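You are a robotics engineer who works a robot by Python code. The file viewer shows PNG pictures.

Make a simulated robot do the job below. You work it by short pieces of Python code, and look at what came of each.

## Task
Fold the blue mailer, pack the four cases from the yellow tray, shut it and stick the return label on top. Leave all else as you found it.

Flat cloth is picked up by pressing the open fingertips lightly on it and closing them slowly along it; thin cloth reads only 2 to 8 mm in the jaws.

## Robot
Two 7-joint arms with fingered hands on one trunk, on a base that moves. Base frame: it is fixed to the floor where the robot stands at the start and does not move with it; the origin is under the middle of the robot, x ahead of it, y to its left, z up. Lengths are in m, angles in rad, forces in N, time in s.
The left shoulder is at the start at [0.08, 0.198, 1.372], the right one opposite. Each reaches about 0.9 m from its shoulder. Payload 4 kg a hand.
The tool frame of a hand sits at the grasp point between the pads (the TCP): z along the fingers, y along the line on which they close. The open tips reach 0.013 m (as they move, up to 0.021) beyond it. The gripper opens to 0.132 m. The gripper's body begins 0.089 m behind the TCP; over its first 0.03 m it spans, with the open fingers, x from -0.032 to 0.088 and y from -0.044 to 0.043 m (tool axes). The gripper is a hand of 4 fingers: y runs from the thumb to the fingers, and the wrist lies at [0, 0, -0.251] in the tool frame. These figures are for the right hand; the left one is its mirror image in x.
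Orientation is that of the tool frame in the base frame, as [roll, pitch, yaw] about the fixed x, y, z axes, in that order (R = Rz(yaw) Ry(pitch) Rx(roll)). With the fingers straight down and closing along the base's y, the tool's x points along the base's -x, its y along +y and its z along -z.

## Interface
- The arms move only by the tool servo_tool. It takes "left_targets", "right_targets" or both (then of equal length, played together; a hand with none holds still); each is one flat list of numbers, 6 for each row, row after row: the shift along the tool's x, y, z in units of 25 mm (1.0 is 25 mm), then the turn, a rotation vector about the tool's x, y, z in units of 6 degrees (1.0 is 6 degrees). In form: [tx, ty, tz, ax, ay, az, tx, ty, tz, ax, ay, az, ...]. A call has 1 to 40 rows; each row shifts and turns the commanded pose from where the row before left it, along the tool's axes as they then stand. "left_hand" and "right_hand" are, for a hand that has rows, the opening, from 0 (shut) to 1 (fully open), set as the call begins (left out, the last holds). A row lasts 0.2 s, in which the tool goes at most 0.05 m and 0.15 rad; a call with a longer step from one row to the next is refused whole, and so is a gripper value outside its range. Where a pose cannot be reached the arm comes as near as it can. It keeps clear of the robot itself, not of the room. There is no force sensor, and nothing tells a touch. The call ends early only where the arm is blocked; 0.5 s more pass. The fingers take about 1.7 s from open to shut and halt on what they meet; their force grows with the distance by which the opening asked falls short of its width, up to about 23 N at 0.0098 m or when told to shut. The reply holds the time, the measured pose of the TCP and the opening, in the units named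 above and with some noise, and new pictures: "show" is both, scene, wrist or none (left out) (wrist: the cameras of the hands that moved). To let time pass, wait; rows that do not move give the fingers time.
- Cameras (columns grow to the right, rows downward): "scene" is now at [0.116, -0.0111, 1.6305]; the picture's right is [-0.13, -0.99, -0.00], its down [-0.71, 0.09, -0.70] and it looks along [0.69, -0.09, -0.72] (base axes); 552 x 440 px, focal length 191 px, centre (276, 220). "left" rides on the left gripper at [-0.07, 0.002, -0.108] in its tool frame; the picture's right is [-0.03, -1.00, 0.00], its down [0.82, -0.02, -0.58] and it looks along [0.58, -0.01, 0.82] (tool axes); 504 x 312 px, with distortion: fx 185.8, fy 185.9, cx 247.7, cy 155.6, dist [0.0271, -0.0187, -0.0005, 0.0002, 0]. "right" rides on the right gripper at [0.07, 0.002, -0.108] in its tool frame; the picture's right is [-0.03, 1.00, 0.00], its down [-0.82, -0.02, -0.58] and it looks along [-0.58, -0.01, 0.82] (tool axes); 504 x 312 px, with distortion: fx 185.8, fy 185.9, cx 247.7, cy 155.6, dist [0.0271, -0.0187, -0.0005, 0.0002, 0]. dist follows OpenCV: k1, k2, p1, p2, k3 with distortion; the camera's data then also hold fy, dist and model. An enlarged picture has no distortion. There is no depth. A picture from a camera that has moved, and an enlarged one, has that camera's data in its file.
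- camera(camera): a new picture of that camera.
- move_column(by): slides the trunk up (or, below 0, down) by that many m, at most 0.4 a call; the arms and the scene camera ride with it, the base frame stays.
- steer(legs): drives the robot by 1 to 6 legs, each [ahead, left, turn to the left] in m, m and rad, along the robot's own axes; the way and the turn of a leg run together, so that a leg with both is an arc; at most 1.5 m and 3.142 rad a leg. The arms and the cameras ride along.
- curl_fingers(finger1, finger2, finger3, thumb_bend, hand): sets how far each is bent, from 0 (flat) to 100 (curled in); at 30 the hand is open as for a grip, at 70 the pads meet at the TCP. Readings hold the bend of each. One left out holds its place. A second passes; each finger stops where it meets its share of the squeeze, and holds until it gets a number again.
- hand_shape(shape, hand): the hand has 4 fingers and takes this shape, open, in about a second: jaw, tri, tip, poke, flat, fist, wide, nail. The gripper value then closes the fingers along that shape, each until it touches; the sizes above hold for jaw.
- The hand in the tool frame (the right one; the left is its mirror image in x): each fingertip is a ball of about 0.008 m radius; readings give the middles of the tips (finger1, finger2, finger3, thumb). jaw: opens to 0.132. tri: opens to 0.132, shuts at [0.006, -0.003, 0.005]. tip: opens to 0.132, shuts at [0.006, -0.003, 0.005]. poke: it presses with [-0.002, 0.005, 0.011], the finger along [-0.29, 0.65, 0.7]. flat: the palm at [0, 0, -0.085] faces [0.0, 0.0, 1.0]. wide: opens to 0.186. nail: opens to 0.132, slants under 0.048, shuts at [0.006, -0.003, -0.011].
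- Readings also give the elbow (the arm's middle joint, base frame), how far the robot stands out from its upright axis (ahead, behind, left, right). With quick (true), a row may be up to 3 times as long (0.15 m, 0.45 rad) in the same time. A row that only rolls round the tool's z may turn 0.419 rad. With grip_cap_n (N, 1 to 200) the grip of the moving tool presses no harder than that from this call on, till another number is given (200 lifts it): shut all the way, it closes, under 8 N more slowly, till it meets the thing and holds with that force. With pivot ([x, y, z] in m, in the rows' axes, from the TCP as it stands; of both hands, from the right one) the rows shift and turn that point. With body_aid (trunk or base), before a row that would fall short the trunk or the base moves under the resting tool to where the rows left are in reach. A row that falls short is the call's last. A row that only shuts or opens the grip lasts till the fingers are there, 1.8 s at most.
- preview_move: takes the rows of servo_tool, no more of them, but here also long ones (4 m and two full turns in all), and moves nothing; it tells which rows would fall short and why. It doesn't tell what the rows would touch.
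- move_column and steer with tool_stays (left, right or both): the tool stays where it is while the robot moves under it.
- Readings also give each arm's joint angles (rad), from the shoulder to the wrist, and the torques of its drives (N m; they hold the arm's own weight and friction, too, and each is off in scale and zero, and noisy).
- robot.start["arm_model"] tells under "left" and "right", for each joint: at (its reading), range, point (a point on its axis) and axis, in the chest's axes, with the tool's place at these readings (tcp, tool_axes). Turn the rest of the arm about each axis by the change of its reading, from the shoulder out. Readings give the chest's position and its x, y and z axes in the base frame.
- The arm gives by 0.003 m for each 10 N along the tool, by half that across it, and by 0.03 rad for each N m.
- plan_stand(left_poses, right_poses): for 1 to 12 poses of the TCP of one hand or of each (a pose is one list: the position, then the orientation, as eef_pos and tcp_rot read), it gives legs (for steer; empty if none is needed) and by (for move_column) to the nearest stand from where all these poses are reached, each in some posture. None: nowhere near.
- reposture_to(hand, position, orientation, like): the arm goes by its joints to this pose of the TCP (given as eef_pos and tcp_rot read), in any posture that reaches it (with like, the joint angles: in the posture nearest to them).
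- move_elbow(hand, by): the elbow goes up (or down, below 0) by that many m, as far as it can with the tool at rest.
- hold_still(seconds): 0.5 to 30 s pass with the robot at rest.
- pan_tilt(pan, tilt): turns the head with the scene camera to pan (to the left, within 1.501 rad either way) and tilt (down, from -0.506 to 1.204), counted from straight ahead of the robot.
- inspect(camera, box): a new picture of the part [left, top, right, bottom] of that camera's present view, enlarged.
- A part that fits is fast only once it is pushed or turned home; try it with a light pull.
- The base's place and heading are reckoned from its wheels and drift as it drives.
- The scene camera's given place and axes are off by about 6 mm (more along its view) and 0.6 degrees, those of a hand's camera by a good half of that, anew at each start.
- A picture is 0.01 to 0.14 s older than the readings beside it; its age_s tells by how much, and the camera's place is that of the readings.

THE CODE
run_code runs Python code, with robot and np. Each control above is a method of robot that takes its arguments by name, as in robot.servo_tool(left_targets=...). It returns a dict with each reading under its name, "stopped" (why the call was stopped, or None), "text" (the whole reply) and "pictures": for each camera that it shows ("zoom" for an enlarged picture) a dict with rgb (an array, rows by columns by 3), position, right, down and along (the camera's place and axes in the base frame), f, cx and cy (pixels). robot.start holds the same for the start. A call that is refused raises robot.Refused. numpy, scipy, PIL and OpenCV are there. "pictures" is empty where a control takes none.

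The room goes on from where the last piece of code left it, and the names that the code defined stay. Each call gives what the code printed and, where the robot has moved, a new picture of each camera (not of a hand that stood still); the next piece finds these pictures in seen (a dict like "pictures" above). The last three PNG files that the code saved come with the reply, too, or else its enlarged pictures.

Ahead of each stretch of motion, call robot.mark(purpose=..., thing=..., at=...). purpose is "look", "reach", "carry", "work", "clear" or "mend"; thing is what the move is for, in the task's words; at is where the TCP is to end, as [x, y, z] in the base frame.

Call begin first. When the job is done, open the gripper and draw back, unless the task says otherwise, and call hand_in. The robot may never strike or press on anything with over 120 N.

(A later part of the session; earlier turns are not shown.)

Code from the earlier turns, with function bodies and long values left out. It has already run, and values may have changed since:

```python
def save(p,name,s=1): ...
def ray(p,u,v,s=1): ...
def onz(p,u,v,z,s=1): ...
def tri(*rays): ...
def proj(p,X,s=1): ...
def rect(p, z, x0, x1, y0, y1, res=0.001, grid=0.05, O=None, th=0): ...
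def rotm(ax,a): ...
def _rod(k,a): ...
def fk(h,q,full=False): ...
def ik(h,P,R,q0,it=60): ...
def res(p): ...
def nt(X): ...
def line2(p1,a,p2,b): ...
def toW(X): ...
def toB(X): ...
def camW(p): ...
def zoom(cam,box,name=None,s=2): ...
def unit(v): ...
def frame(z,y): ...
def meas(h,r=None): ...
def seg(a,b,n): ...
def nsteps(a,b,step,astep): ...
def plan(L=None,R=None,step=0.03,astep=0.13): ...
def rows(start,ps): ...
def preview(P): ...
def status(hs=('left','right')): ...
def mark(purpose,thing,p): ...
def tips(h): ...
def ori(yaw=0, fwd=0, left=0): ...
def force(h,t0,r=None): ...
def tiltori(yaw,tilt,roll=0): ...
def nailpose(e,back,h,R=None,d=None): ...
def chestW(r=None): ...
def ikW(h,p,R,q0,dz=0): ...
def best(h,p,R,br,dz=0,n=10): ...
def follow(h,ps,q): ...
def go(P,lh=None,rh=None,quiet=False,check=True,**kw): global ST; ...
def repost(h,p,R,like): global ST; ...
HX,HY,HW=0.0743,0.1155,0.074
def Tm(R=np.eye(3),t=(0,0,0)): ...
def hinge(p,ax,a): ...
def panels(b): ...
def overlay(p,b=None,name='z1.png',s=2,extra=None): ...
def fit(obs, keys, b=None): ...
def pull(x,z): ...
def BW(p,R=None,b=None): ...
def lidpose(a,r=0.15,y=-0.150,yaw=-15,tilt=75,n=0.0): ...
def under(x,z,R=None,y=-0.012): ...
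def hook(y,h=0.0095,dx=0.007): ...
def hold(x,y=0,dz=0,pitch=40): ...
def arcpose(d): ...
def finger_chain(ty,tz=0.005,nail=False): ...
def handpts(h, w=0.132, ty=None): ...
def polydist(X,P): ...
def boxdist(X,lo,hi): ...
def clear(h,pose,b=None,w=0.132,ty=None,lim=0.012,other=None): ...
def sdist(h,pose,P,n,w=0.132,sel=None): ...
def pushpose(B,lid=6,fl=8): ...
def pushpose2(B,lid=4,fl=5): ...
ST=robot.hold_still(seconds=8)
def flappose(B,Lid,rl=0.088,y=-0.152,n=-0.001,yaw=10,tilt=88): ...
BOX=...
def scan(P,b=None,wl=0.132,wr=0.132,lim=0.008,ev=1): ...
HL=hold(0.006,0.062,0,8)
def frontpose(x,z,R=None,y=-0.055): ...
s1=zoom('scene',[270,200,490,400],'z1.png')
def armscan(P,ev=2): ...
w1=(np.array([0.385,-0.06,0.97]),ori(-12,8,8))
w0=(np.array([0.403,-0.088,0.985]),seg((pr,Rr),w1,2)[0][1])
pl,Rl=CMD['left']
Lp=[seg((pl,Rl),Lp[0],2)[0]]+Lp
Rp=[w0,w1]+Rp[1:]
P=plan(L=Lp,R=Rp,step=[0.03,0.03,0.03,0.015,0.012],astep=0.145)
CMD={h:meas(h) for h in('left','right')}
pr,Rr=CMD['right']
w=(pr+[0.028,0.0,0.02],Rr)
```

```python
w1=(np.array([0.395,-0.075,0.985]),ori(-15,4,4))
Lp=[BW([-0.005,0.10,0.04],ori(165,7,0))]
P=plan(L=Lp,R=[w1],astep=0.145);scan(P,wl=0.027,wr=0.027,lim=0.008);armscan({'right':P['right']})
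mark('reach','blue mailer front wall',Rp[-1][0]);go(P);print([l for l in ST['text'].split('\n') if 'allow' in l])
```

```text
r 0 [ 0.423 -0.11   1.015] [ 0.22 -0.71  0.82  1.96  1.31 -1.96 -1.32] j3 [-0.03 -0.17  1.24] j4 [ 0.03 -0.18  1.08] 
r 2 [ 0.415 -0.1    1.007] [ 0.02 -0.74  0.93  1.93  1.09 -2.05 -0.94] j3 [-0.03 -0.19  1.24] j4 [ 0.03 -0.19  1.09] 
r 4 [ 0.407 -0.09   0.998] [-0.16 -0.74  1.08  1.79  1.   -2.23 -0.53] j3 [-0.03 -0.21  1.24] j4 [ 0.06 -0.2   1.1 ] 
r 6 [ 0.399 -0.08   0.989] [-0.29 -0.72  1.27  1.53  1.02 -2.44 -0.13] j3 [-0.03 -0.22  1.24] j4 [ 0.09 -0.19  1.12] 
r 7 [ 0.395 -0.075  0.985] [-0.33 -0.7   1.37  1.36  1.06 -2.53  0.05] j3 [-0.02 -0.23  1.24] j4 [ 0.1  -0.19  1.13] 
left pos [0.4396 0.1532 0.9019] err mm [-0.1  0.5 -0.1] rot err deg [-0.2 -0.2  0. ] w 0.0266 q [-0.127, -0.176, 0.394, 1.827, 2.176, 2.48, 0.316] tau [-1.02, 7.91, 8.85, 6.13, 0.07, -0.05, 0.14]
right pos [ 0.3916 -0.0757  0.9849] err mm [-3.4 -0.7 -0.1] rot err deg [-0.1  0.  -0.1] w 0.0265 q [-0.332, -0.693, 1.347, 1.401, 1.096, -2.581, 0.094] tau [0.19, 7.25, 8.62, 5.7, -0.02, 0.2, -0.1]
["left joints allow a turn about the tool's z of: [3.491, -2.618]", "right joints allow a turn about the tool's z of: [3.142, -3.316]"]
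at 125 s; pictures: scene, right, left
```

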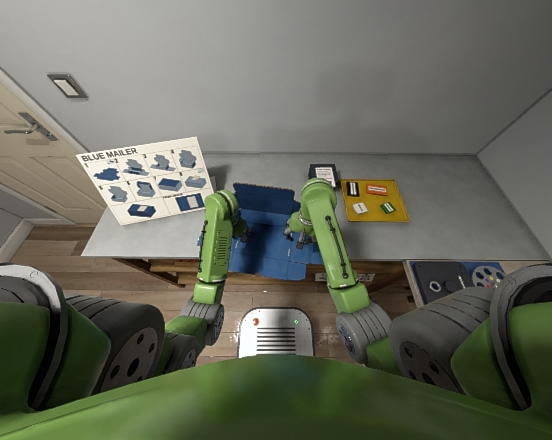

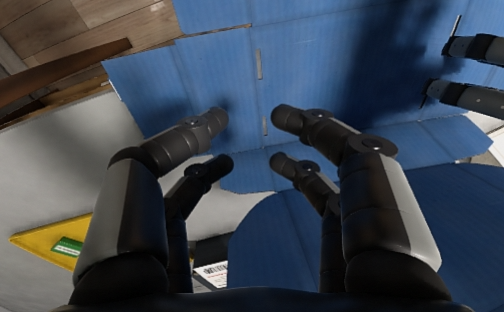

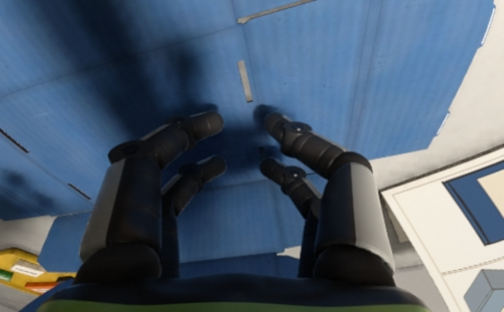

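```python
Lp=[(HL[0]+[0,0.008,0.022],HL[1]),(HL[0]+[0,0,0.015],HL[1]),(HL[0]+[0,0,0.006],HL[1]),(HL[0]+[0,0,-0.007],HL[1])]
Rp=[(np.array([0.33,-0.01,0.94]),ori(-10,22,0)),frontpose(-0.180,0.012),frontpose(-0.165,-0.018),frontpose(-0.128,-0.056)]
P=plan(L=Lp,R=Rp,step=[0.03,0.03,0.015,0.012],astep=0.145);scan(P,wl=0.027,wr=0.027,lim=0.004)
go(P);print(tips('left'),tips('right'));tauR=np.array(ST['right_joint torques'])
s1=zoom('scene',[190,170,350,300]);overlay(s1)
```

```text
12 {'left': {'floor': ('f1tip', 2)}}
13 {'left': {'floor': ('f1tip', 0), 'table': ('f1tip', 3)}}
14 {'left': {'floor': ('f1tip', -3), 'table': ('f1tip', 0)}}
15 {'left': {'floor': ('f1tip', -5), 'table': ('f1tip', -2)}}
16 {'left': {'floor': ('f1tip', -8), 'table': ('f1tip', -5)}}
left pos [0.4634 0.1113 0.8796] err mm [1.8 0.5 9.1] rot err deg [ 0.2  0.1 -0. ] w 0.0264 q [-0.241, -0.04, 0.257, 1.758, 2.269, 2.321, 0.798] tau [-1.09, 2.38, 1.88, 0.55, 0.77, 0.19, 0.15]
right pos [0.2769 0.0204 0.7986] err mm [-1.3 -0.6  1.8] rot err deg [ 0.  -0.1  0. ] w 0.0265 q [-1.487, -0.593, 0.623, 1.381, -0.216, -1.819, 0.733] tau [-0.28, 2.38, 6.02, 6.08, -0.49, -0.47, -0.17]
[[0.4435 0.0931 0.8726]
 [0.4786 0.0876 0.8769]
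 [0.4845 0.1293 0.8775]
 [0.4497 0.1356 0.8722]] [[ 0.2712  0.0425  0.7815]
 [ 0.2971  0.0391  0.807 ]
 [ 0.2897 -0.0034  0.8077]
 [ 0.2652  0.0005  0.7827]]
at 130 s; pictures: scene, right, left, z1.png
```

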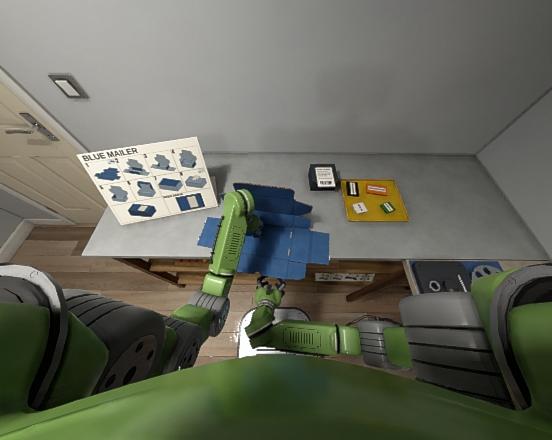

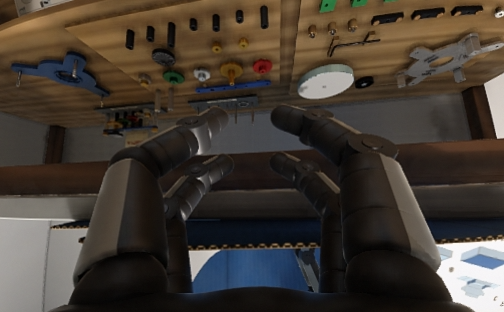

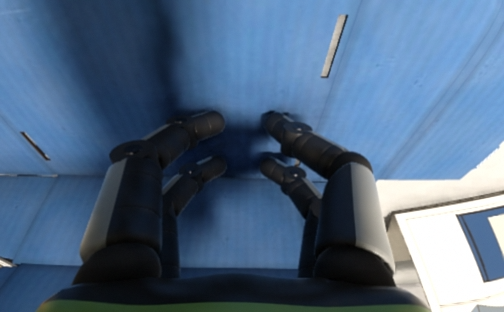

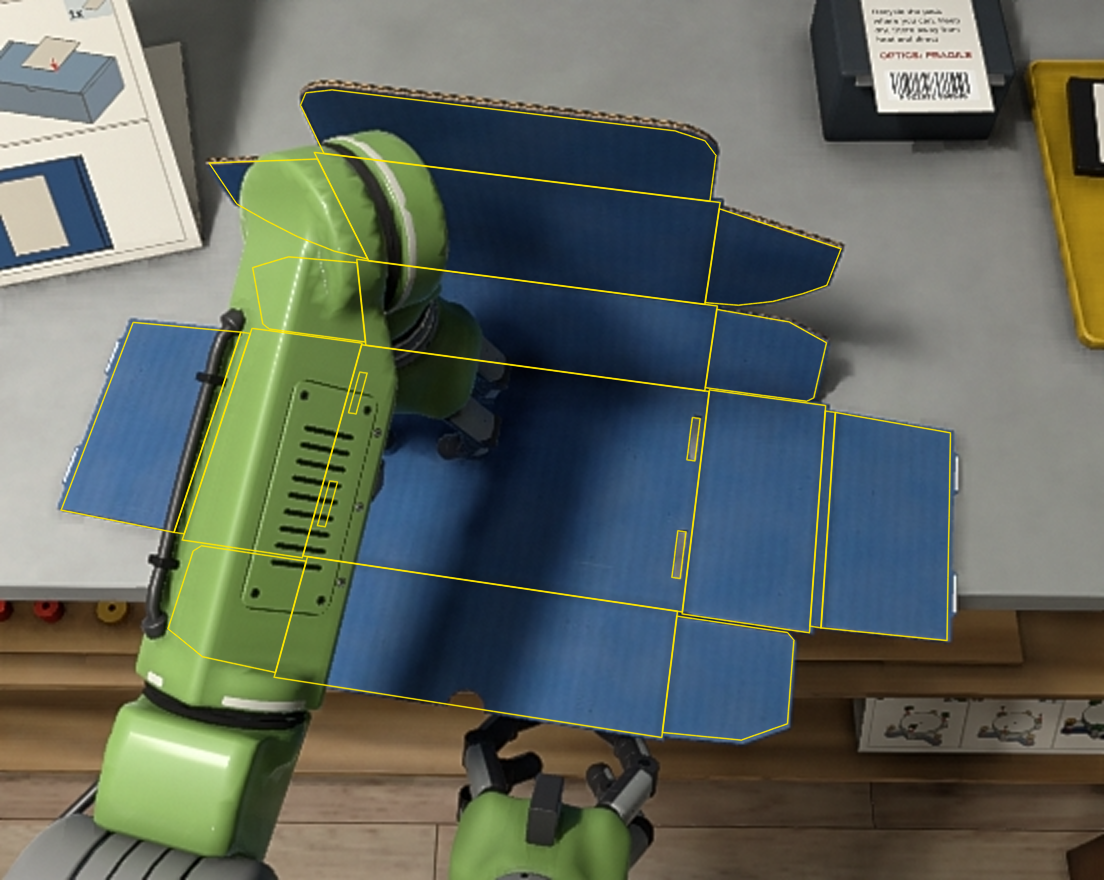

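```python
def touch(h,at,P,w,sel=None,n0=-0.06,n1=0.03):
    n=n0
    while sdist(h,at(n),P,None,w=w,sel=sel)>0.0002 and n<n1: n+=0.0005
    return at(n)
def fwpose(F):
    b=dict(BOX,F=F);R=ori(0,np.interp(F,[0,90,135],[45,48,50]));a=np.radians(F)
    u=np.array([-np.cos(a),np.sin(a)]);nn=np.array([np.sin(a),np.cos(a)]);r_=np.interp(F,[0,45,100,135],[0.052,0.05,0.055,0.058])
    def at(n):
        x,z=np.array([-HX,0])+u*r_+nn*n;return frontpose(x,z,R)
    return touch('right',at,panels(b)['F'],0.027),b
FW={F:fwpose(F) for F in(5,15,27,40,52,65,78,90,102,114,125,134)}
for F,(w,b) in FW.items():print(F,w[0],clear('right',w,b,w=0.027,lim=0.008,other=('left',meas('left'),0.027)),clear('left',meas('left'),b,w=0.027,lim=0.006))
mark('work','blue mailer front wall',FW[134][0][0])
go(plan(R=[w for w,b in FW.values()],step=0.018));print(force('right',tauR))
s1=zoom('scene',[190,170,350,300]);overlay(s1,dict(BOX,F=134))
```

```text
5 [0.2774 0.0211 0.8229] {'F': ('f21', 0), 'eFR': ('f31', 7)} {'floor': ('f1tip', 1), 'table': ('f1tip', 4)}
15 [0.2756 0.0214 0.8404] {'F': ('f31', 0)} {'floor': ('f1tip', 1), 'table': ('f1tip', 4)}
27 [0.2782 0.021  0.8587] {'F': ('f21', 0)} {'floor': ('f1tip', 1), 'table': ('f1tip', 4)}
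40 [0.2849 0.0199 0.8744] {'F': ('f21', 0)} {'floor': ('f1tip', 1), 'table': ('f1tip', 4)}
52 [0.2938 0.0185 0.8867] {'F': ('f2tip', 0)} {'floor': ('f1tip', 1), 'table': ('f1tip', 4)}
65 [0.302  0.0173 0.8954] {'F': ('f2tip', 0)} {'floor': ('f1tip', 1), 'table': ('f1tip', 4)}
78 [0.3121 0.0157 0.902 ] {'F': ('f3tip', 0)} {'floor': ('f1tip', 1), 'table': ('f1tip', 4)}
90 [0.3229 0.014  0.9061] {'F': ('f2tip', 0)} {'floor': ('f1tip', 1), 'table': ('f1tip', 4)}
102 [0.3345 0.0122 0.9077] {'F': ('f2tip', 0)} {'floor': ('f1tip', 1), 'table': ('f1tip', 4)}
114 [0.3464 0.0103 0.9067] {'F': ('f2tip', 0)} {'floor': ('f1tip', 1), 'table': ('f1tip', 4)}
125 [0.3572 0.0087 0.9035] {'F': ('f2tip', 0)} {'floor': ('f1tip', 1), 'table': ('f1tip', 4)}
134 [0.3637 0.0076 0.9011] {'F': ('f1tip', 0)} {'floor': ('f1tip', 1), 'table': ('f1tip', 4)}
right pos [0.3611 0.0066 0.9042] err mm [-2.6 -1.   3.1] rot err deg [0.1 0.  0.3] w 0.0263 q [-1.192, -0.689, 0.752, 1.607, -0.304, -1.758, 0.319] tau [0.89, 3.94, 6.65, 6.01, -0.89, -0.12, -0.11]
[-6.412  -1.6566  2.037 ]
at 133 s; pictures: scene, right, z1.png
```

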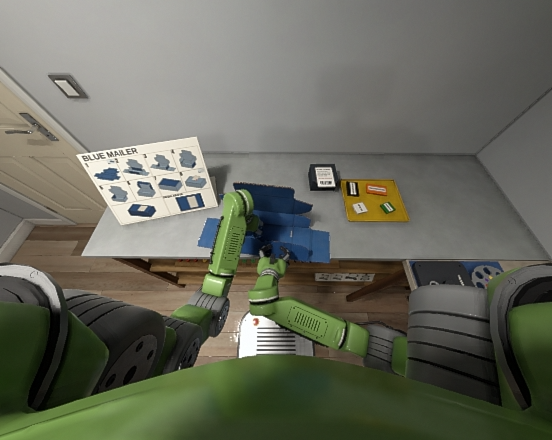

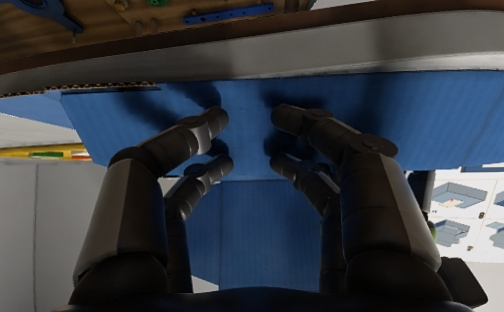

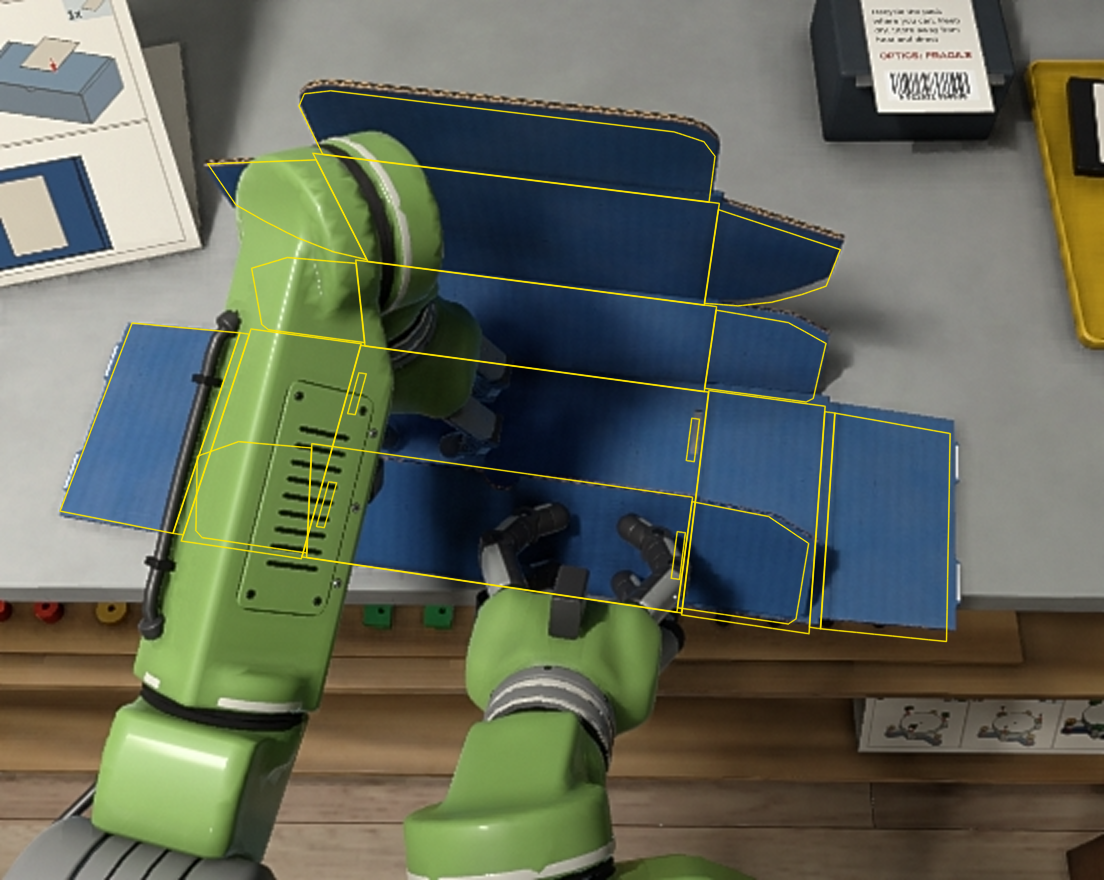

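```python
s2=zoom('scene',[265,225,335,281],'z1.png');c1=zoom('right',[0,60,260,220],'z2.png');c2=zoom('left',[0,0,504,312],'z3.png')
```

```text
at 133 s; pictures: z1.png, z2.png, z3.png
```

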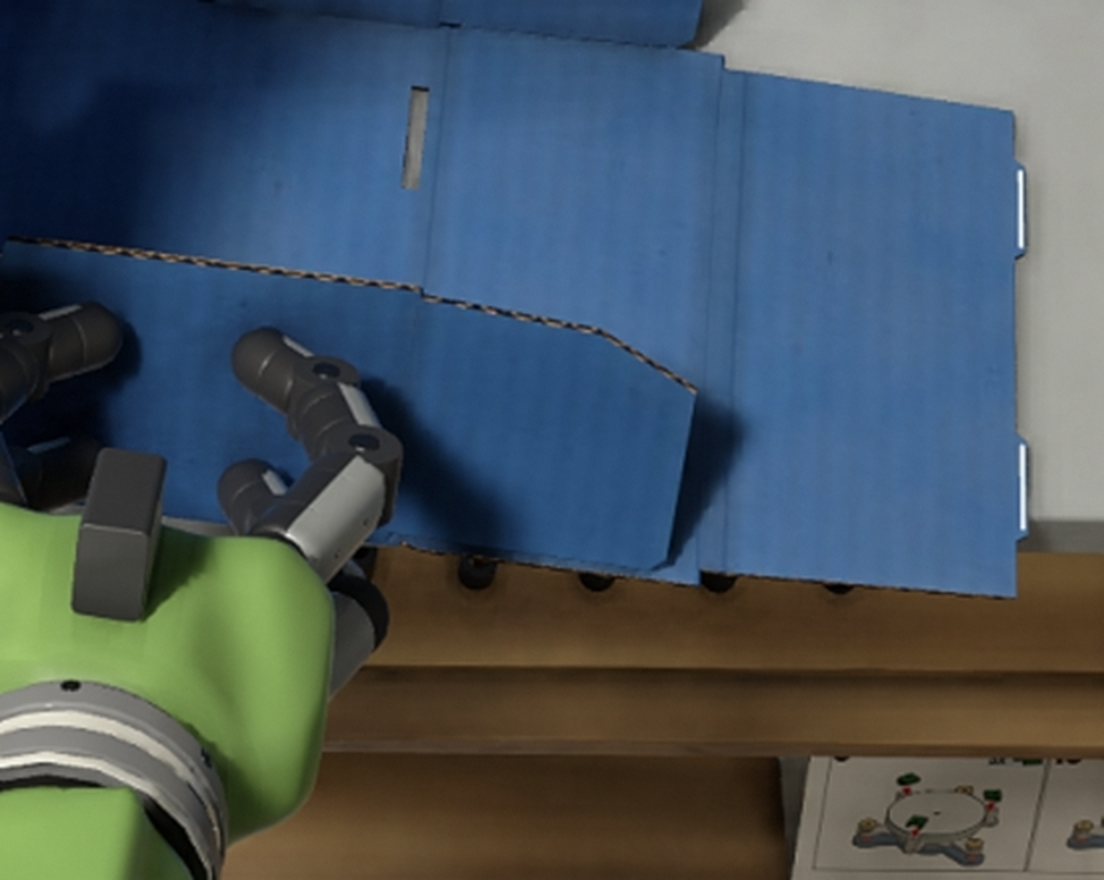

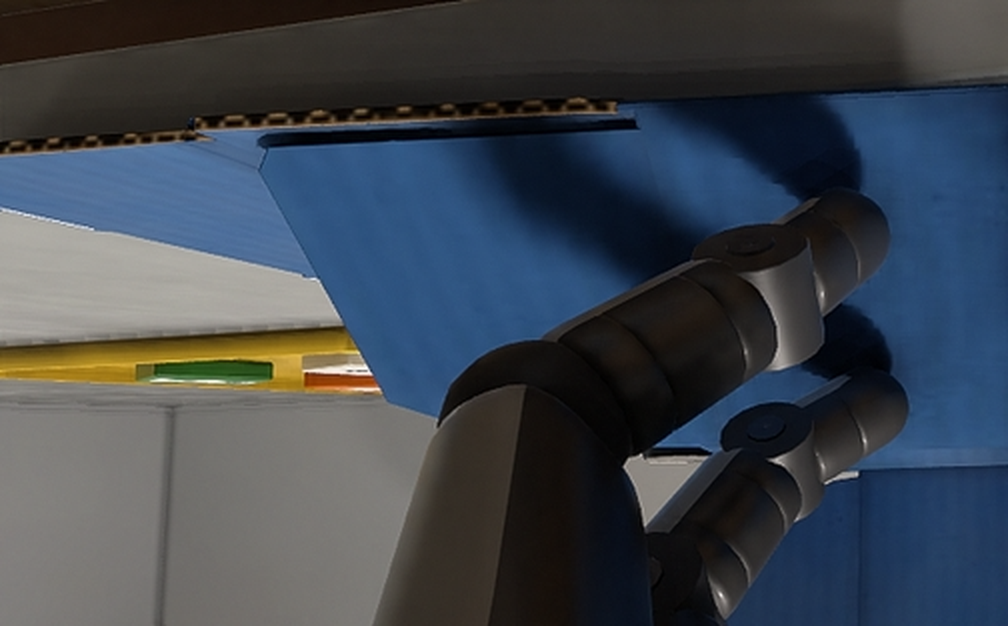

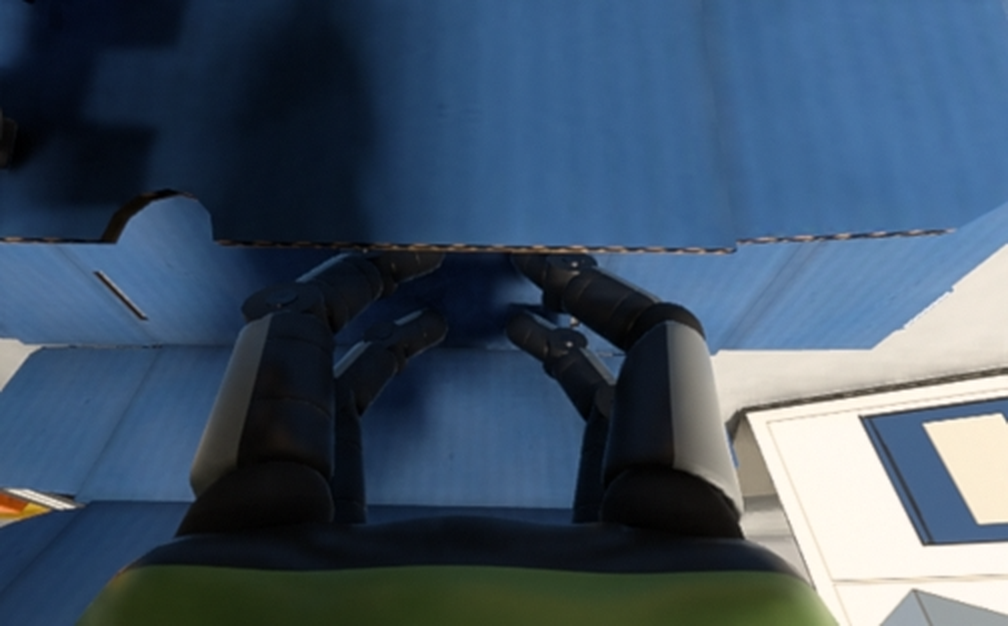

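```python
b2=fit([(s2,'iR',1,1016,596),(s2,'iR',2,1014,111),(s2,'oR',2,724,55),(s2,'oR',1,698,584),(s2,'F',1,422,287),(s2,'eFR',3,697,388),(s2,'eFR',4,600,327),(s1,'iL',1,61,511),(s1,'iL',2,132,324),(c1,'eFR',3,387,399),(c2,'F',2,737,252)],['x','y','yaw','F','eFR'],dict(BOX,F=130))
BOX=b2
w=FW[134][0];w2=(w[0]+rotm([0,0,1],np.radians(BOX['yaw']))@np.array([0.004,0,-0.002]),w[1])
go(plan(R=[w2],step=0.003));print(force('right',tauR))
s3=zoom('scene',[265,225,335,281],'z1.png')
```

```text
{'x': 0.4333, 'y': 0.0498, 'yaw': -7.9261, 'F': 128.558, 'eFR': -3.1773} res mm [-1.6 -1.2 -1.4  0.5 -1.2 -0.3 -1.4 -1.4 -0.6 -2.  -1.4 -0.2 -0.8 -0.4  3.   0.2  1.4 -0.9 -3.3 -3.3 -0.6 -3.1]
right pos [0.3638 0.0058 0.9017] err mm [-3.9 -1.3  2.6] rot err deg [-0.  -0.   0.2] w 0.0262 q [-1.178, -0.682, 0.745, 1.599, -0.311, -1.738, 0.305] tau [0.56, 3.45, 6.59, 6.53, -0.75, -0.13, -0.14]
[-4.3162 -1.5446  1.2229]
at 134 s; pictures: scene, right, z1.png
```

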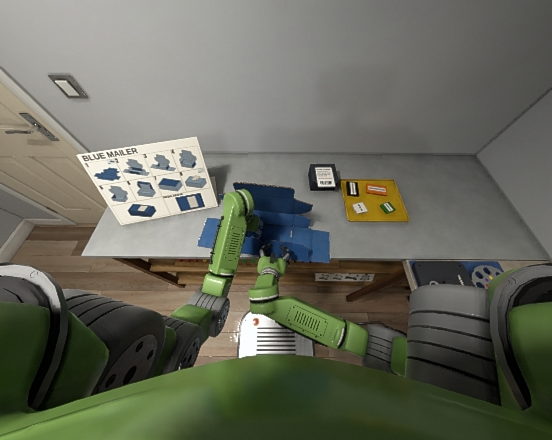

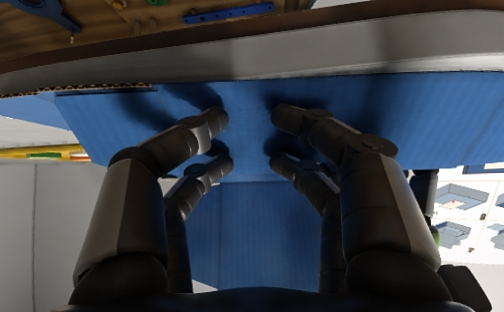

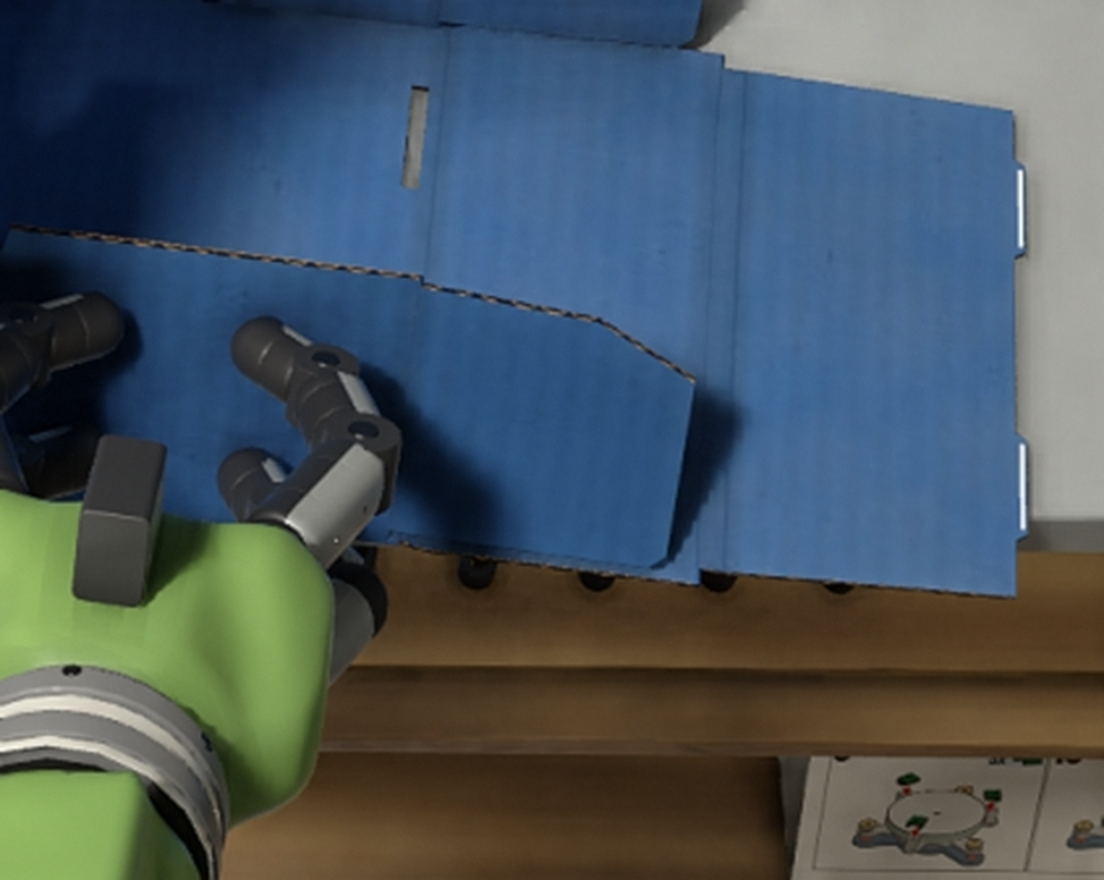

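```python
w3=(w2[0]+rotm([0,0,1],np.radians(BOX['yaw']))@np.array([0.003,0,-0.003]),w[1])
go(plan(R=[w3],step=0.003));print(force('right',tauR))
for k in range(2):
    ST=robot.hold_still(seconds=4);print(ST['right_joint torques'])
mark('clear','blue mailer front wall',FW[52][0][0])
wend=(FW[65][0][0]+[-0.012,0,0.012],FW[65][0][1])
go(plan(R=[FW[114][0],FW[90][0],wend],step=0.02))
s2=zoom('scene',[265,225,335,281],'z1.png');c2=zoom('left',[0,0,504,312],'z3.png');c1=zoom('right',[0,60,260,220],'z2.png')
```

```text
right pos [0.3655 0.0071 0.9007] err mm [-5.1  0.5  4.6] rot err deg [ 0.2 -0.2 -0.1] w 0.027 q [-1.171, -0.675, 0.744, 1.592, -0.312, -1.731, 0.304] tau [1.87, 2.2, 6.15, 5.23, -0.62, -0.3, -0.13]
[-6.4995 -0.2072  4.0529]
[1.15, 3.24, 5.29, 5.15, -0.6, 0.17, -0.06]
[1.12, 3.26, 5.78, 4.74, -0.54, 0.43, -0.05]
right pos [0.2881 0.0166 0.9097] err mm [-1.8 -0.7  2.3] rot err deg [ 0.  -0.3 -0. ] w 0.0272 q [-1.466, -0.724, 0.768, 1.663, -0.122, -2.096, 0.646] tau [0.11, 3.08, 6.64, 6.19, -0.53, -0.48, -0.13]
at 144 s; pictures: scene, right, z1.png, z3.png, z2.png
```

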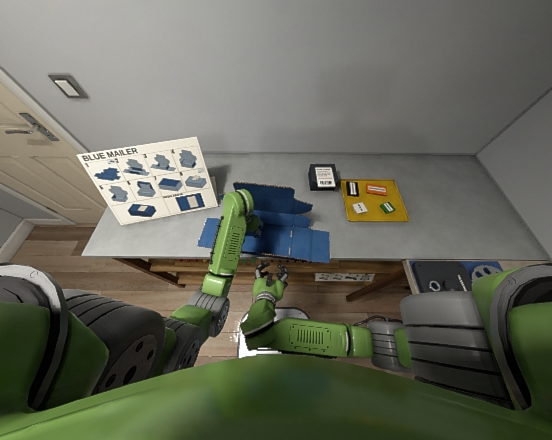

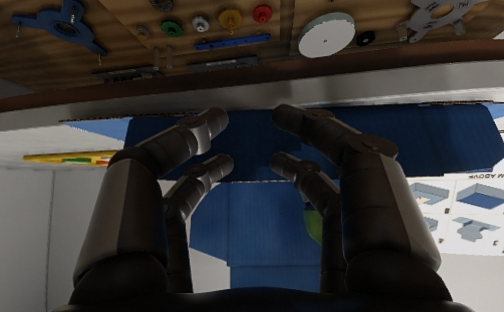

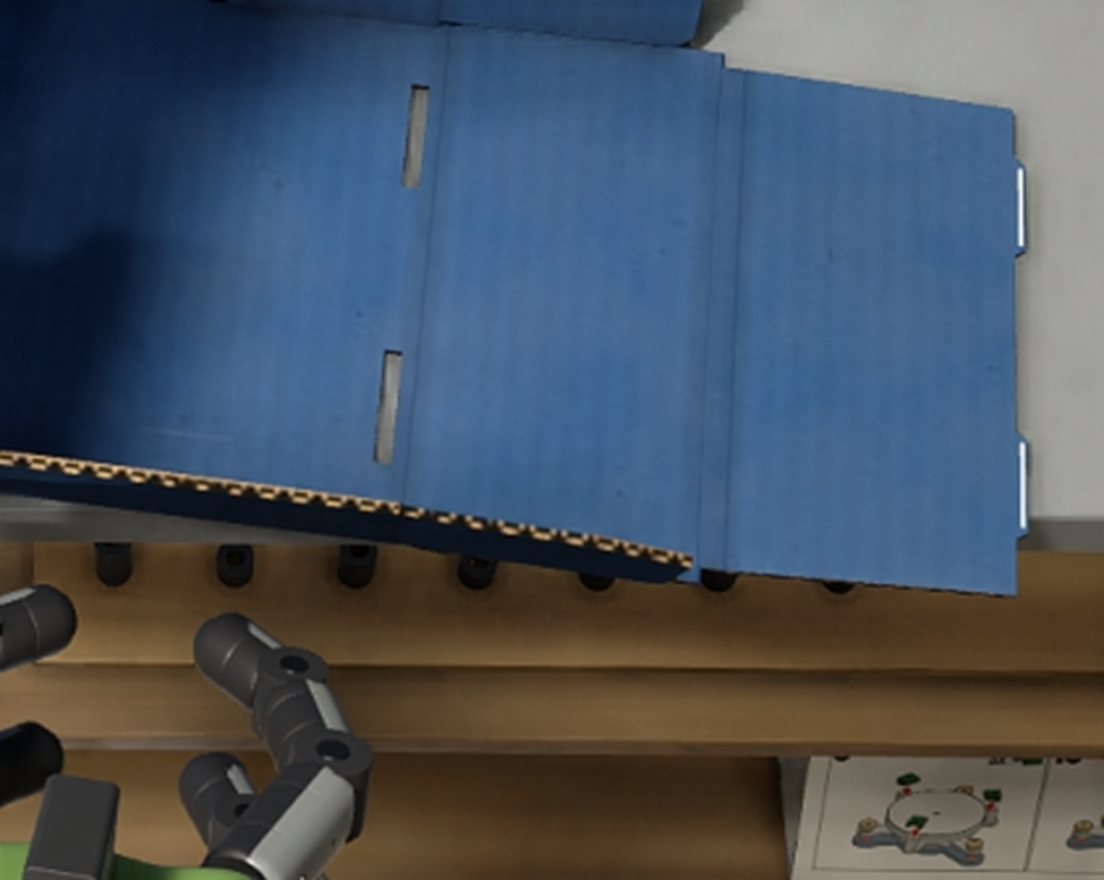

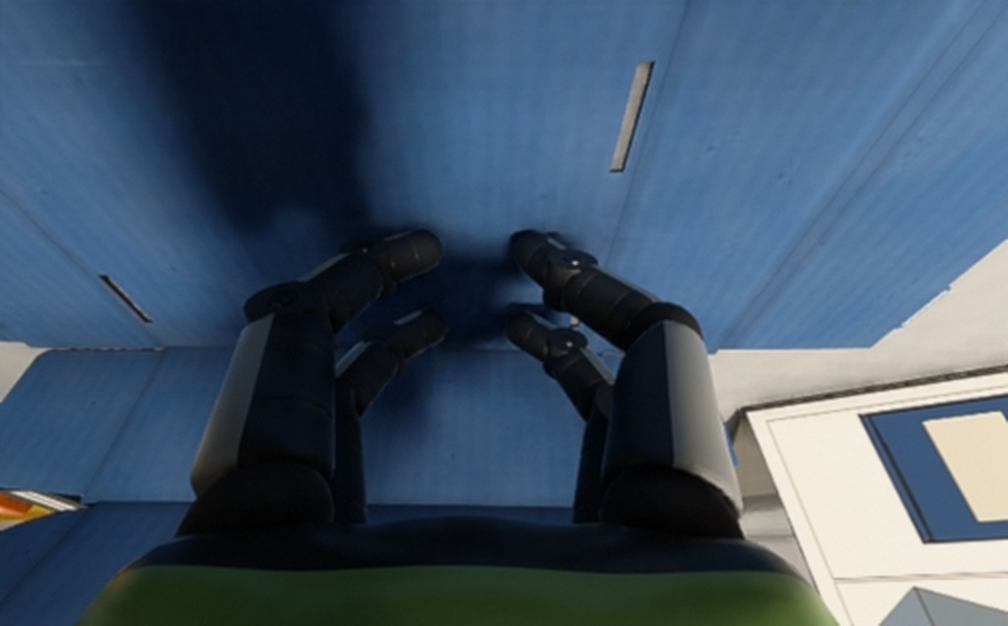

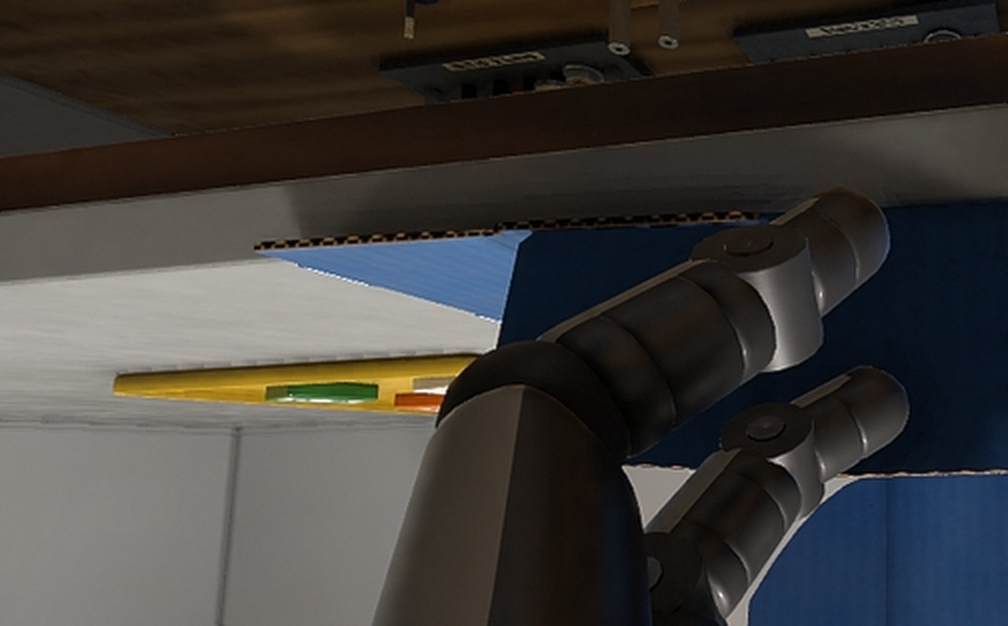

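```python
s1=zoom('scene',[190,170,350,300])
b2=fit([(s2,'iR',1,1016,594),(s2,'iR',2,1014,110),(s2,'oR',2,724,54),(s2,'F',1,402,510),(s2,'eFR',3,691,562),(s1,'iL',1,61,511),(s1,'iL',2,132,324)],['x','y','yaw','F'],dict(BOX,F=85,eFR=0))
BOX=b2;overlay(s1)
```

```text
{'x': 0.4323, 'y': 0.0497, 'yaw': -7.8329, 'F': 75.4955} res mm [-1.1 -0.5 -1.2  0.9 -1.1  0.2 -0.7  0.8 -0.5 -1.2  3.1  1.3  1.3  0. ]
at 144 s; pictures: z1.png
```

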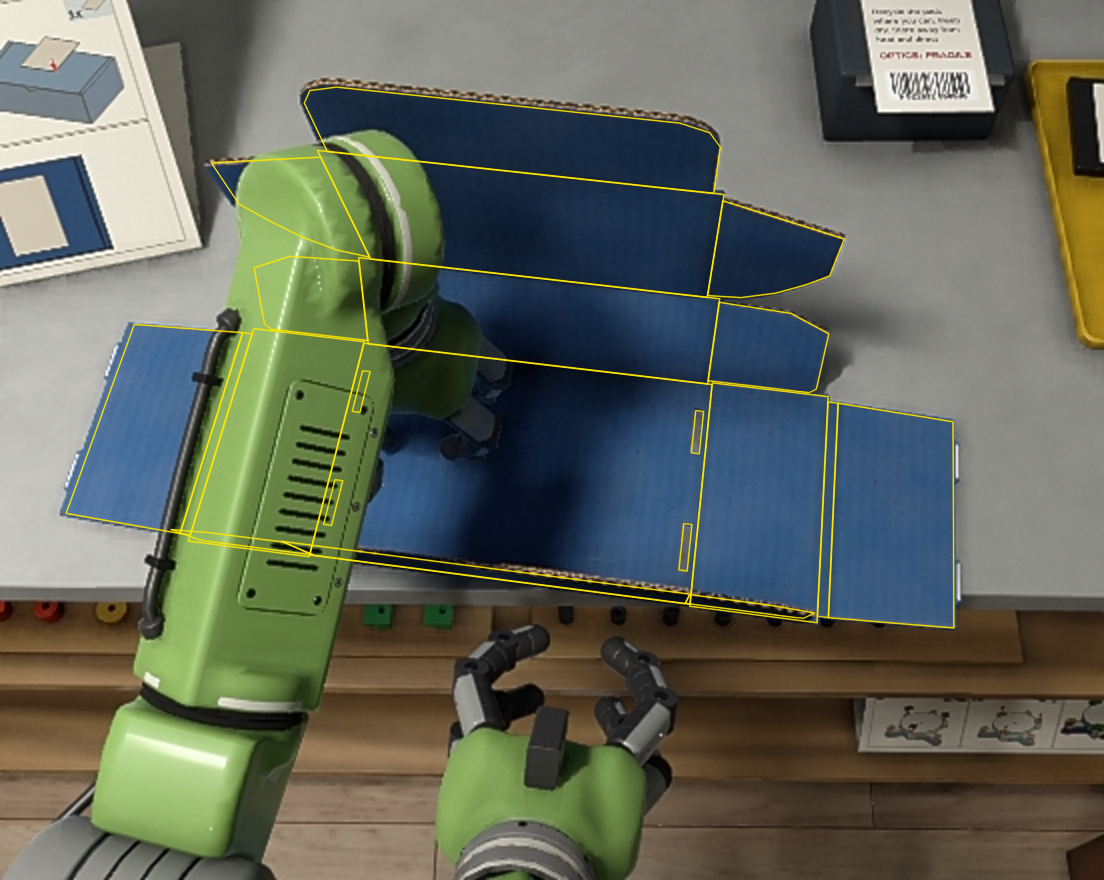

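```python
def finger_chain(ty,tz=None,nail=False):
    tz=np.interp(ty,[0.074,0.101],[0.005,-0.013]) if tz is None else tz
    a=np.radians([np.interp(ty,[0.008,0.031,0.074,0.101],v) for v in([13,26,32,45],[-23,-10,21,40],[-46,-42,10,32])]) if not nail else np.radians([38,-16,-62])
    L=[0.052,0.034,0.024];P=[np.array([0.03,-0.098])]
    for l,t in zip(L,a):P.append(P[-1]+l*np.array([np.sin(t),np.cos(t)]))
    P=np.array(P);return P+np.outer([0,0.45,0.8,1],np.array([ty,tz])-P[-1])
BOX['F']=77
RE=ori(-90,0,48);print(RE)
def earpose(y,z=0.040,tz=0.005,x=0.002):  # y,z of the upper fingertips
    return BW(np.array([x,y,z])-RE@np.array([0.018,0,tz]),RE)
e0=earpose(-0.205,0.05,-0.013);e1=earpose(-0.166,0.040,-0.013)
Rp=[(np.array([0.32,-0.03,0.975]),ori(-30,22,4)),(np.array([0.375,-0.17,0.975]),ori(-85,2,28)),e0,e1]
P=plan(R=Rp,step=[0.03,0.03,0.025,0.012],astep=0.145);preview(P);scan(P,wl=0.027,wr=0.186,lim=0.012);armscan(P,3)
for th,y,w in((0,-0.166,0.186),(30,-0.160,0.115),(60,-0.145,0.07),(90,-0.122,0.056),(120,-0.095,0.056),(135,-0.083,0.056)):
    print(th,clear('right',earpose(y,0.04,-0.013 if w>0.15 else 0.005),dict(BOX,eFR=th,eBR=th),w=w,lim=0.01,other=('left',meas('left'),0.027)))
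```

```text
[[-0.      1.      0.    ]
 [ 0.6691  0.      0.7431]
 [ 0.7431  0.     -0.6691]]
22 rows: every row is in reach
right fingertips at the last pose, as now bent (base frame): [[0.738, -0.182, 0.891], [0.739, -0.206, 0.864], [0.696, -0.207, 0.864], [0.695, -0.183, 0.891]]
18 {'right': {'eFR': ('th2', 10), 'eBR': ('f12', 10)}}
19 {'right': {'eFR': ('th2', 2), 'eBR': ('f12', 2)}}
20 {'right': {'eFR': ('th2', -5), 'eBR': ('f12', -4), 'table': ('f2tip', 10)}}
21 {'right': {'eFR': ('th1', -11), 'eBR': ('f11', -11), 'table': ('f2tip', 7)}}
r 0 [0.296 0.008 0.921] [-1.34 -0.77  0.81  1.75 -0.03 -2.06  0.58] j3 [ 0.05 -0.31  1.24] j4 [ 0.06 -0.27  1.08] 
r 3 [ 0.314 -0.021  0.961] [-0.94 -0.88  0.94  1.93  0.34 -2.09  0.45] j3 [ 0.   -0.3   1.26] j4 [ 0.03 -0.26  1.09] 
r 6 [ 0.332 -0.061  0.975] [-0.5  -0.93  1.08  1.91  0.75 -2.18  0.44] j3 [-0.04 -0.26  1.27] j4 [ 0.01 -0.23  1.1 ] 
r 9 [ 0.351 -0.108  0.975] [-0.09 -0.95  1.25  1.71  1.11 -2.32  0.53] j3 [-0.06 -0.21  1.27] j4 [ 0.03 -0.2   1.12] 
r 12 [ 0.369 -0.154  0.975] [ 0.23 -0.91  1.45  1.36  1.42 -2.48  0.71] j3 [-0.05 -0.16  1.26] j4 [ 0.06 -0.19  1.14] 
r 15 [ 0.391 -0.163  0.932] [ 0.39 -0.72  1.33  1.1   1.55 -2.37  0.67] j3 [-0.02 -0.15  1.24] j4 [ 0.09 -0.2   1.12] 
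r 18 [ 0.407 -0.146  0.887] [ 0.42 -0.57  1.14  0.97  1.58 -2.19  0.55] j3 [-0.01 -0.16  1.22] j4 [ 0.1  -0.21  1.1 ] 
r 21 [ 0.411 -0.117  0.88 ] [ 0.34 -0.58  1.1   1.    1.53 -2.08  0.54] j3 [-0.01 -0.16  1.23] j4 [ 0.1 -0.2  1.1] 
0 {'eFR': ('th1', -11), 'eBR': ('f11', -11), 'table': ('f2tip', 7)}
30 {'eFR': ('thtip', -2), 'eBR': ('f1tip', -1), 'oR': ('f3tip', 4), 'sR': ('f3tip', 6), 'iR': ('f32', 10), 'table': ('f2tip', 7)}
60 {'eFR': ('thtip', -2), 'eBR': ('f1tip', -1), 'oR': ('f3tip', 4), 'table': ('f3tip', 7)}
90 {'eFR': ('thtip', 0), 'eBR': ('f1tip', 0), 'oR': ('f3tip', 4), 'table': ('f3tip', 7)}
120 {'floor': ('f3tip', 5), 'eFR': ('thtip', 0), 'eBR': ('f1tip', -1), 'oR': ('f3tip', 4), 'table': ('f3tip', 7)}
135 {'floor': ('f3tip', 4), 'eFR': ('thtip', 4), 'eBR': ('f1tip', 3), 'oR': ('f3tip', 7), 'table': ('f3tip', 7)}
at 144 s; pictures: scene
```

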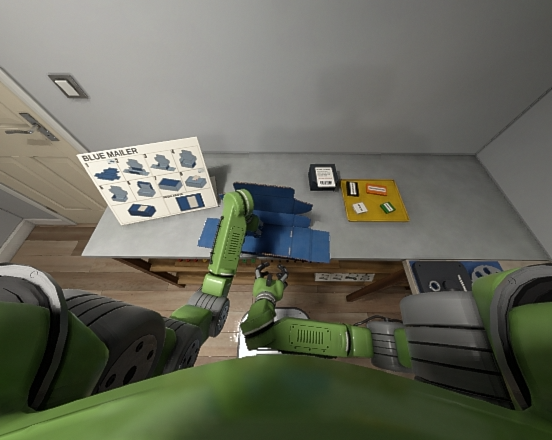

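```python
RE=ori(-90,0,60)
e0=earpose(-0.212,0.05,-0.013);e1=earpose(-0.170,0.044,-0.013)
Rp=[(np.array([0.335,-0.025,0.975]),ori(-30,18,0)),(np.array([0.41,-0.125,0.965]),ori(-70,-2,12)),(np.array([0.415,-0.17,0.925]),ori(-95,-3,42)),e0]
P=plan(R=Rp,step=[0.03,0.03,0.025,0.02],astep=0.145);preview(P);scan(P,wl=0.027,wr=0.027,lim=0.012);armscan(P,2)
print(clear('right',e0,w=0.186,lim=0.02),clear('right',e1,w=0.186,lim=0.01))
for th,y,w in((30,-0.160,0.115),(60,-0.145,0.07),(90,-0.122,0.056),(120,-0.095,0.056),(135,-0.078,0.056)):
    print(th,clear('right',earpose(y,0.044),dict(BOX,eFR=th,eBR=th),w=w,lim=0.01,other=('left',meas('left'),0.027)))
```

```text
19 rows: every row is in reach
right fingertips at the last pose, as now bent (base frame): [[0.739, -0.226, 0.904], [0.74, -0.244, 0.873], [0.697, -0.245, 0.873], [0.696, -0.227, 0.904]]
0 {'right': {'F': ('f2tip', 9)}}
1 {'right': {'F': ('f2tip', 1)}}
2 {'right': {'F': ('f3tip', 7)}}
10 {'right': {'fR': ('f20', 10)}}
18 {'right': {'sR': ('f2tip', 11), 'iR': ('f2tip', 1), 'table': ('f2tip', 4)}}
r 0 [0.299 0.009 0.921] [-1.33 -0.75  0.81  1.73 -0.02 -2.08  0.57] j3 [ 0.05 -0.31  1.24] j4 [ 0.06 -0.26  1.08] 
r 2 [ 0.317 -0.008  0.948] [-1.05 -0.79  0.93  1.82  0.26 -2.15  0.48] j3 [ 0.02 -0.3   1.25] j4 [ 0.05 -0.25  1.09] 
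r 4 [ 0.335 -0.025  0.975] [-0.76 -0.81  1.1   1.78  0.63 -2.32  0.48] j3 [-0.01 -0.28  1.25] j4 [ 0.05 -0.22  1.1 ] 
r 6 [ 0.36  -0.058  0.972] [-0.49 -0.79  1.2   1.64  0.85 -2.39  0.56] j3 [-0.03 -0.25  1.25] j4 [ 0.06 -0.2   1.11] 
r 8 [ 0.385 -0.092  0.968] [-0.25 -0.74  1.32  1.43  1.06 -2.47  0.67] j3 [-0.03 -0.22  1.24] j4 [ 0.09 -0.19  1.12] 
r 10 [ 0.41  -0.125  0.965] [-0.05 -0.64  1.42  1.15  1.24 -2.54  0.79] j3 [-0.02 -0.2   1.23] j4 [ 0.12 -0.19  1.14] 
r 12 [ 0.412 -0.143  0.949] [ 0.14 -0.6   1.4   1.02  1.41 -2.5   0.78] j3 [-0.02 -0.18  1.23] j4 [ 0.13 -0.2   1.14] 
r 14 [ 0.414 -0.161  0.933] [ 0.31 -0.53  1.36  0.86  1.58 -2.48  0.78] j3 [-0.   -0.17  1.22] j4 [ 0.14 -0.21  1.13] 
r 16 [ 0.412 -0.166  0.913] [ 0.44 -0.49  1.26  0.79  1.7  -2.4   0.68] j3 [ 0.01 -0.16  1.22] j4 [ 0.14 -0.22  1.12] 
r 18 [ 0.406 -0.158  0.89 ] [ 0.54 -0.47  1.11  0.76  1.81 -2.3   0.49] j3 [ 0.01 -0.16  1.22] j4 [ 0.12 -0.22  1.1 ] 
{'table': ('f2tip', 13)} {'eFR': ('th2', -8), 'eBR': ('f12', -8), 'table': ('f2tip', 7)}
30 {'eFR': ('thtip', -3), 'eBR': ('f1tip', -2), 'oR': ('f2tip', 4), 'sR': ('f32', 8), 'table': ('f2tip', 7)}
60 {'eFR': ('thtip', -2), 'eBR': ('f1tip', -1), 'oR': ('f2tip', 4), 'table': ('f2tip', 7)}
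90 {'eFR': ('thtip', 0), 'eBR': ('f1tip', 0), 'oR': ('f2tip', 4), 'table': ('f2tip', 7)}
120 {'floor': ('f2tip', 4), 'eFR': ('thtip', 0), 'eBR': ('f1tip', 0), 'oR': ('f2tip', 4), 'table': ('f2tip', 7)}
135 {'floor': ('f2tip', 4), 'eFR': ('thtip', 1), 'eBR': ('f1tip', 0), 'table': ('f2tip', 7)}
at 144 s; pictures: scene
```

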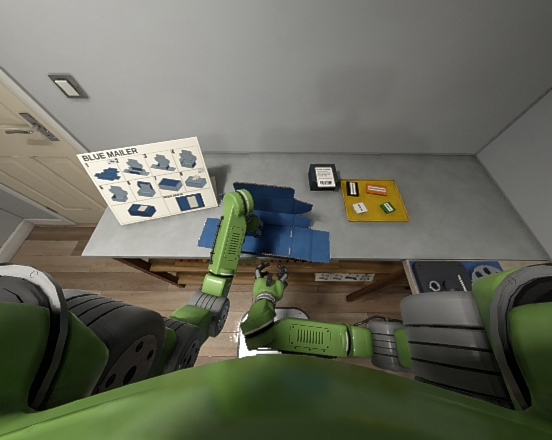

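```python
pr,Rr=CMD['right'];e0=earpose(-0.215,0.057,-0.013)
Rp=[(pr+[0.002,-0.005,0.04],ori(-14,36,0)),(np.array([0.335,-0.03,0.98]),ori(-32,18,0)),(np.array([0.405,-0.125,0.965]),ori(-70,-2,12)),(np.array([0.415,-0.17,0.925]),ori(-95,-3,42)),e0]
P=plan(R=Rp,step=[0.025,0.03,0.03,0.025,0.02],astep=0.145);scan(P,wl=0.027,wr=0.027,lim=0.008)
mark('reach','blue mailer ears',e1[0]);go(P)
ST=robot.hand_shape(shape='wide',hand='right');print(ST['right_fingertips'],ST['right_grip_width'])
c1=zoom('right',[0,0,504,312]);overlay(c1,name='z2.png');s1=zoom('scene',[250,195,370,290]);overlay(s1)
```

```text
19 {'right': {'iR': ('f2tip', 8)}}
right pos [ 0.4028 -0.1609  0.897 ] err mm [-2.5  0.4  0.1] rot err deg [-0.1 -0.1 -0.1] w 0.0265 q [0.555, -0.506, 1.176, 0.733, 1.817, -2.321, 0.487] tau [-0.5, 9.13, 8.06, 5.85, 0.53, 0.59, -0.12]
[[0.0177, 0.1013, -0.0102], [-0.0181, 0.1004, -0.0111], [-0.0179, -0.1012, -0.0111], [0.0182, -0.0947, -0.008]] 0.1522
at 150 s; pictures: scene, right, z2.png, z1.png
```

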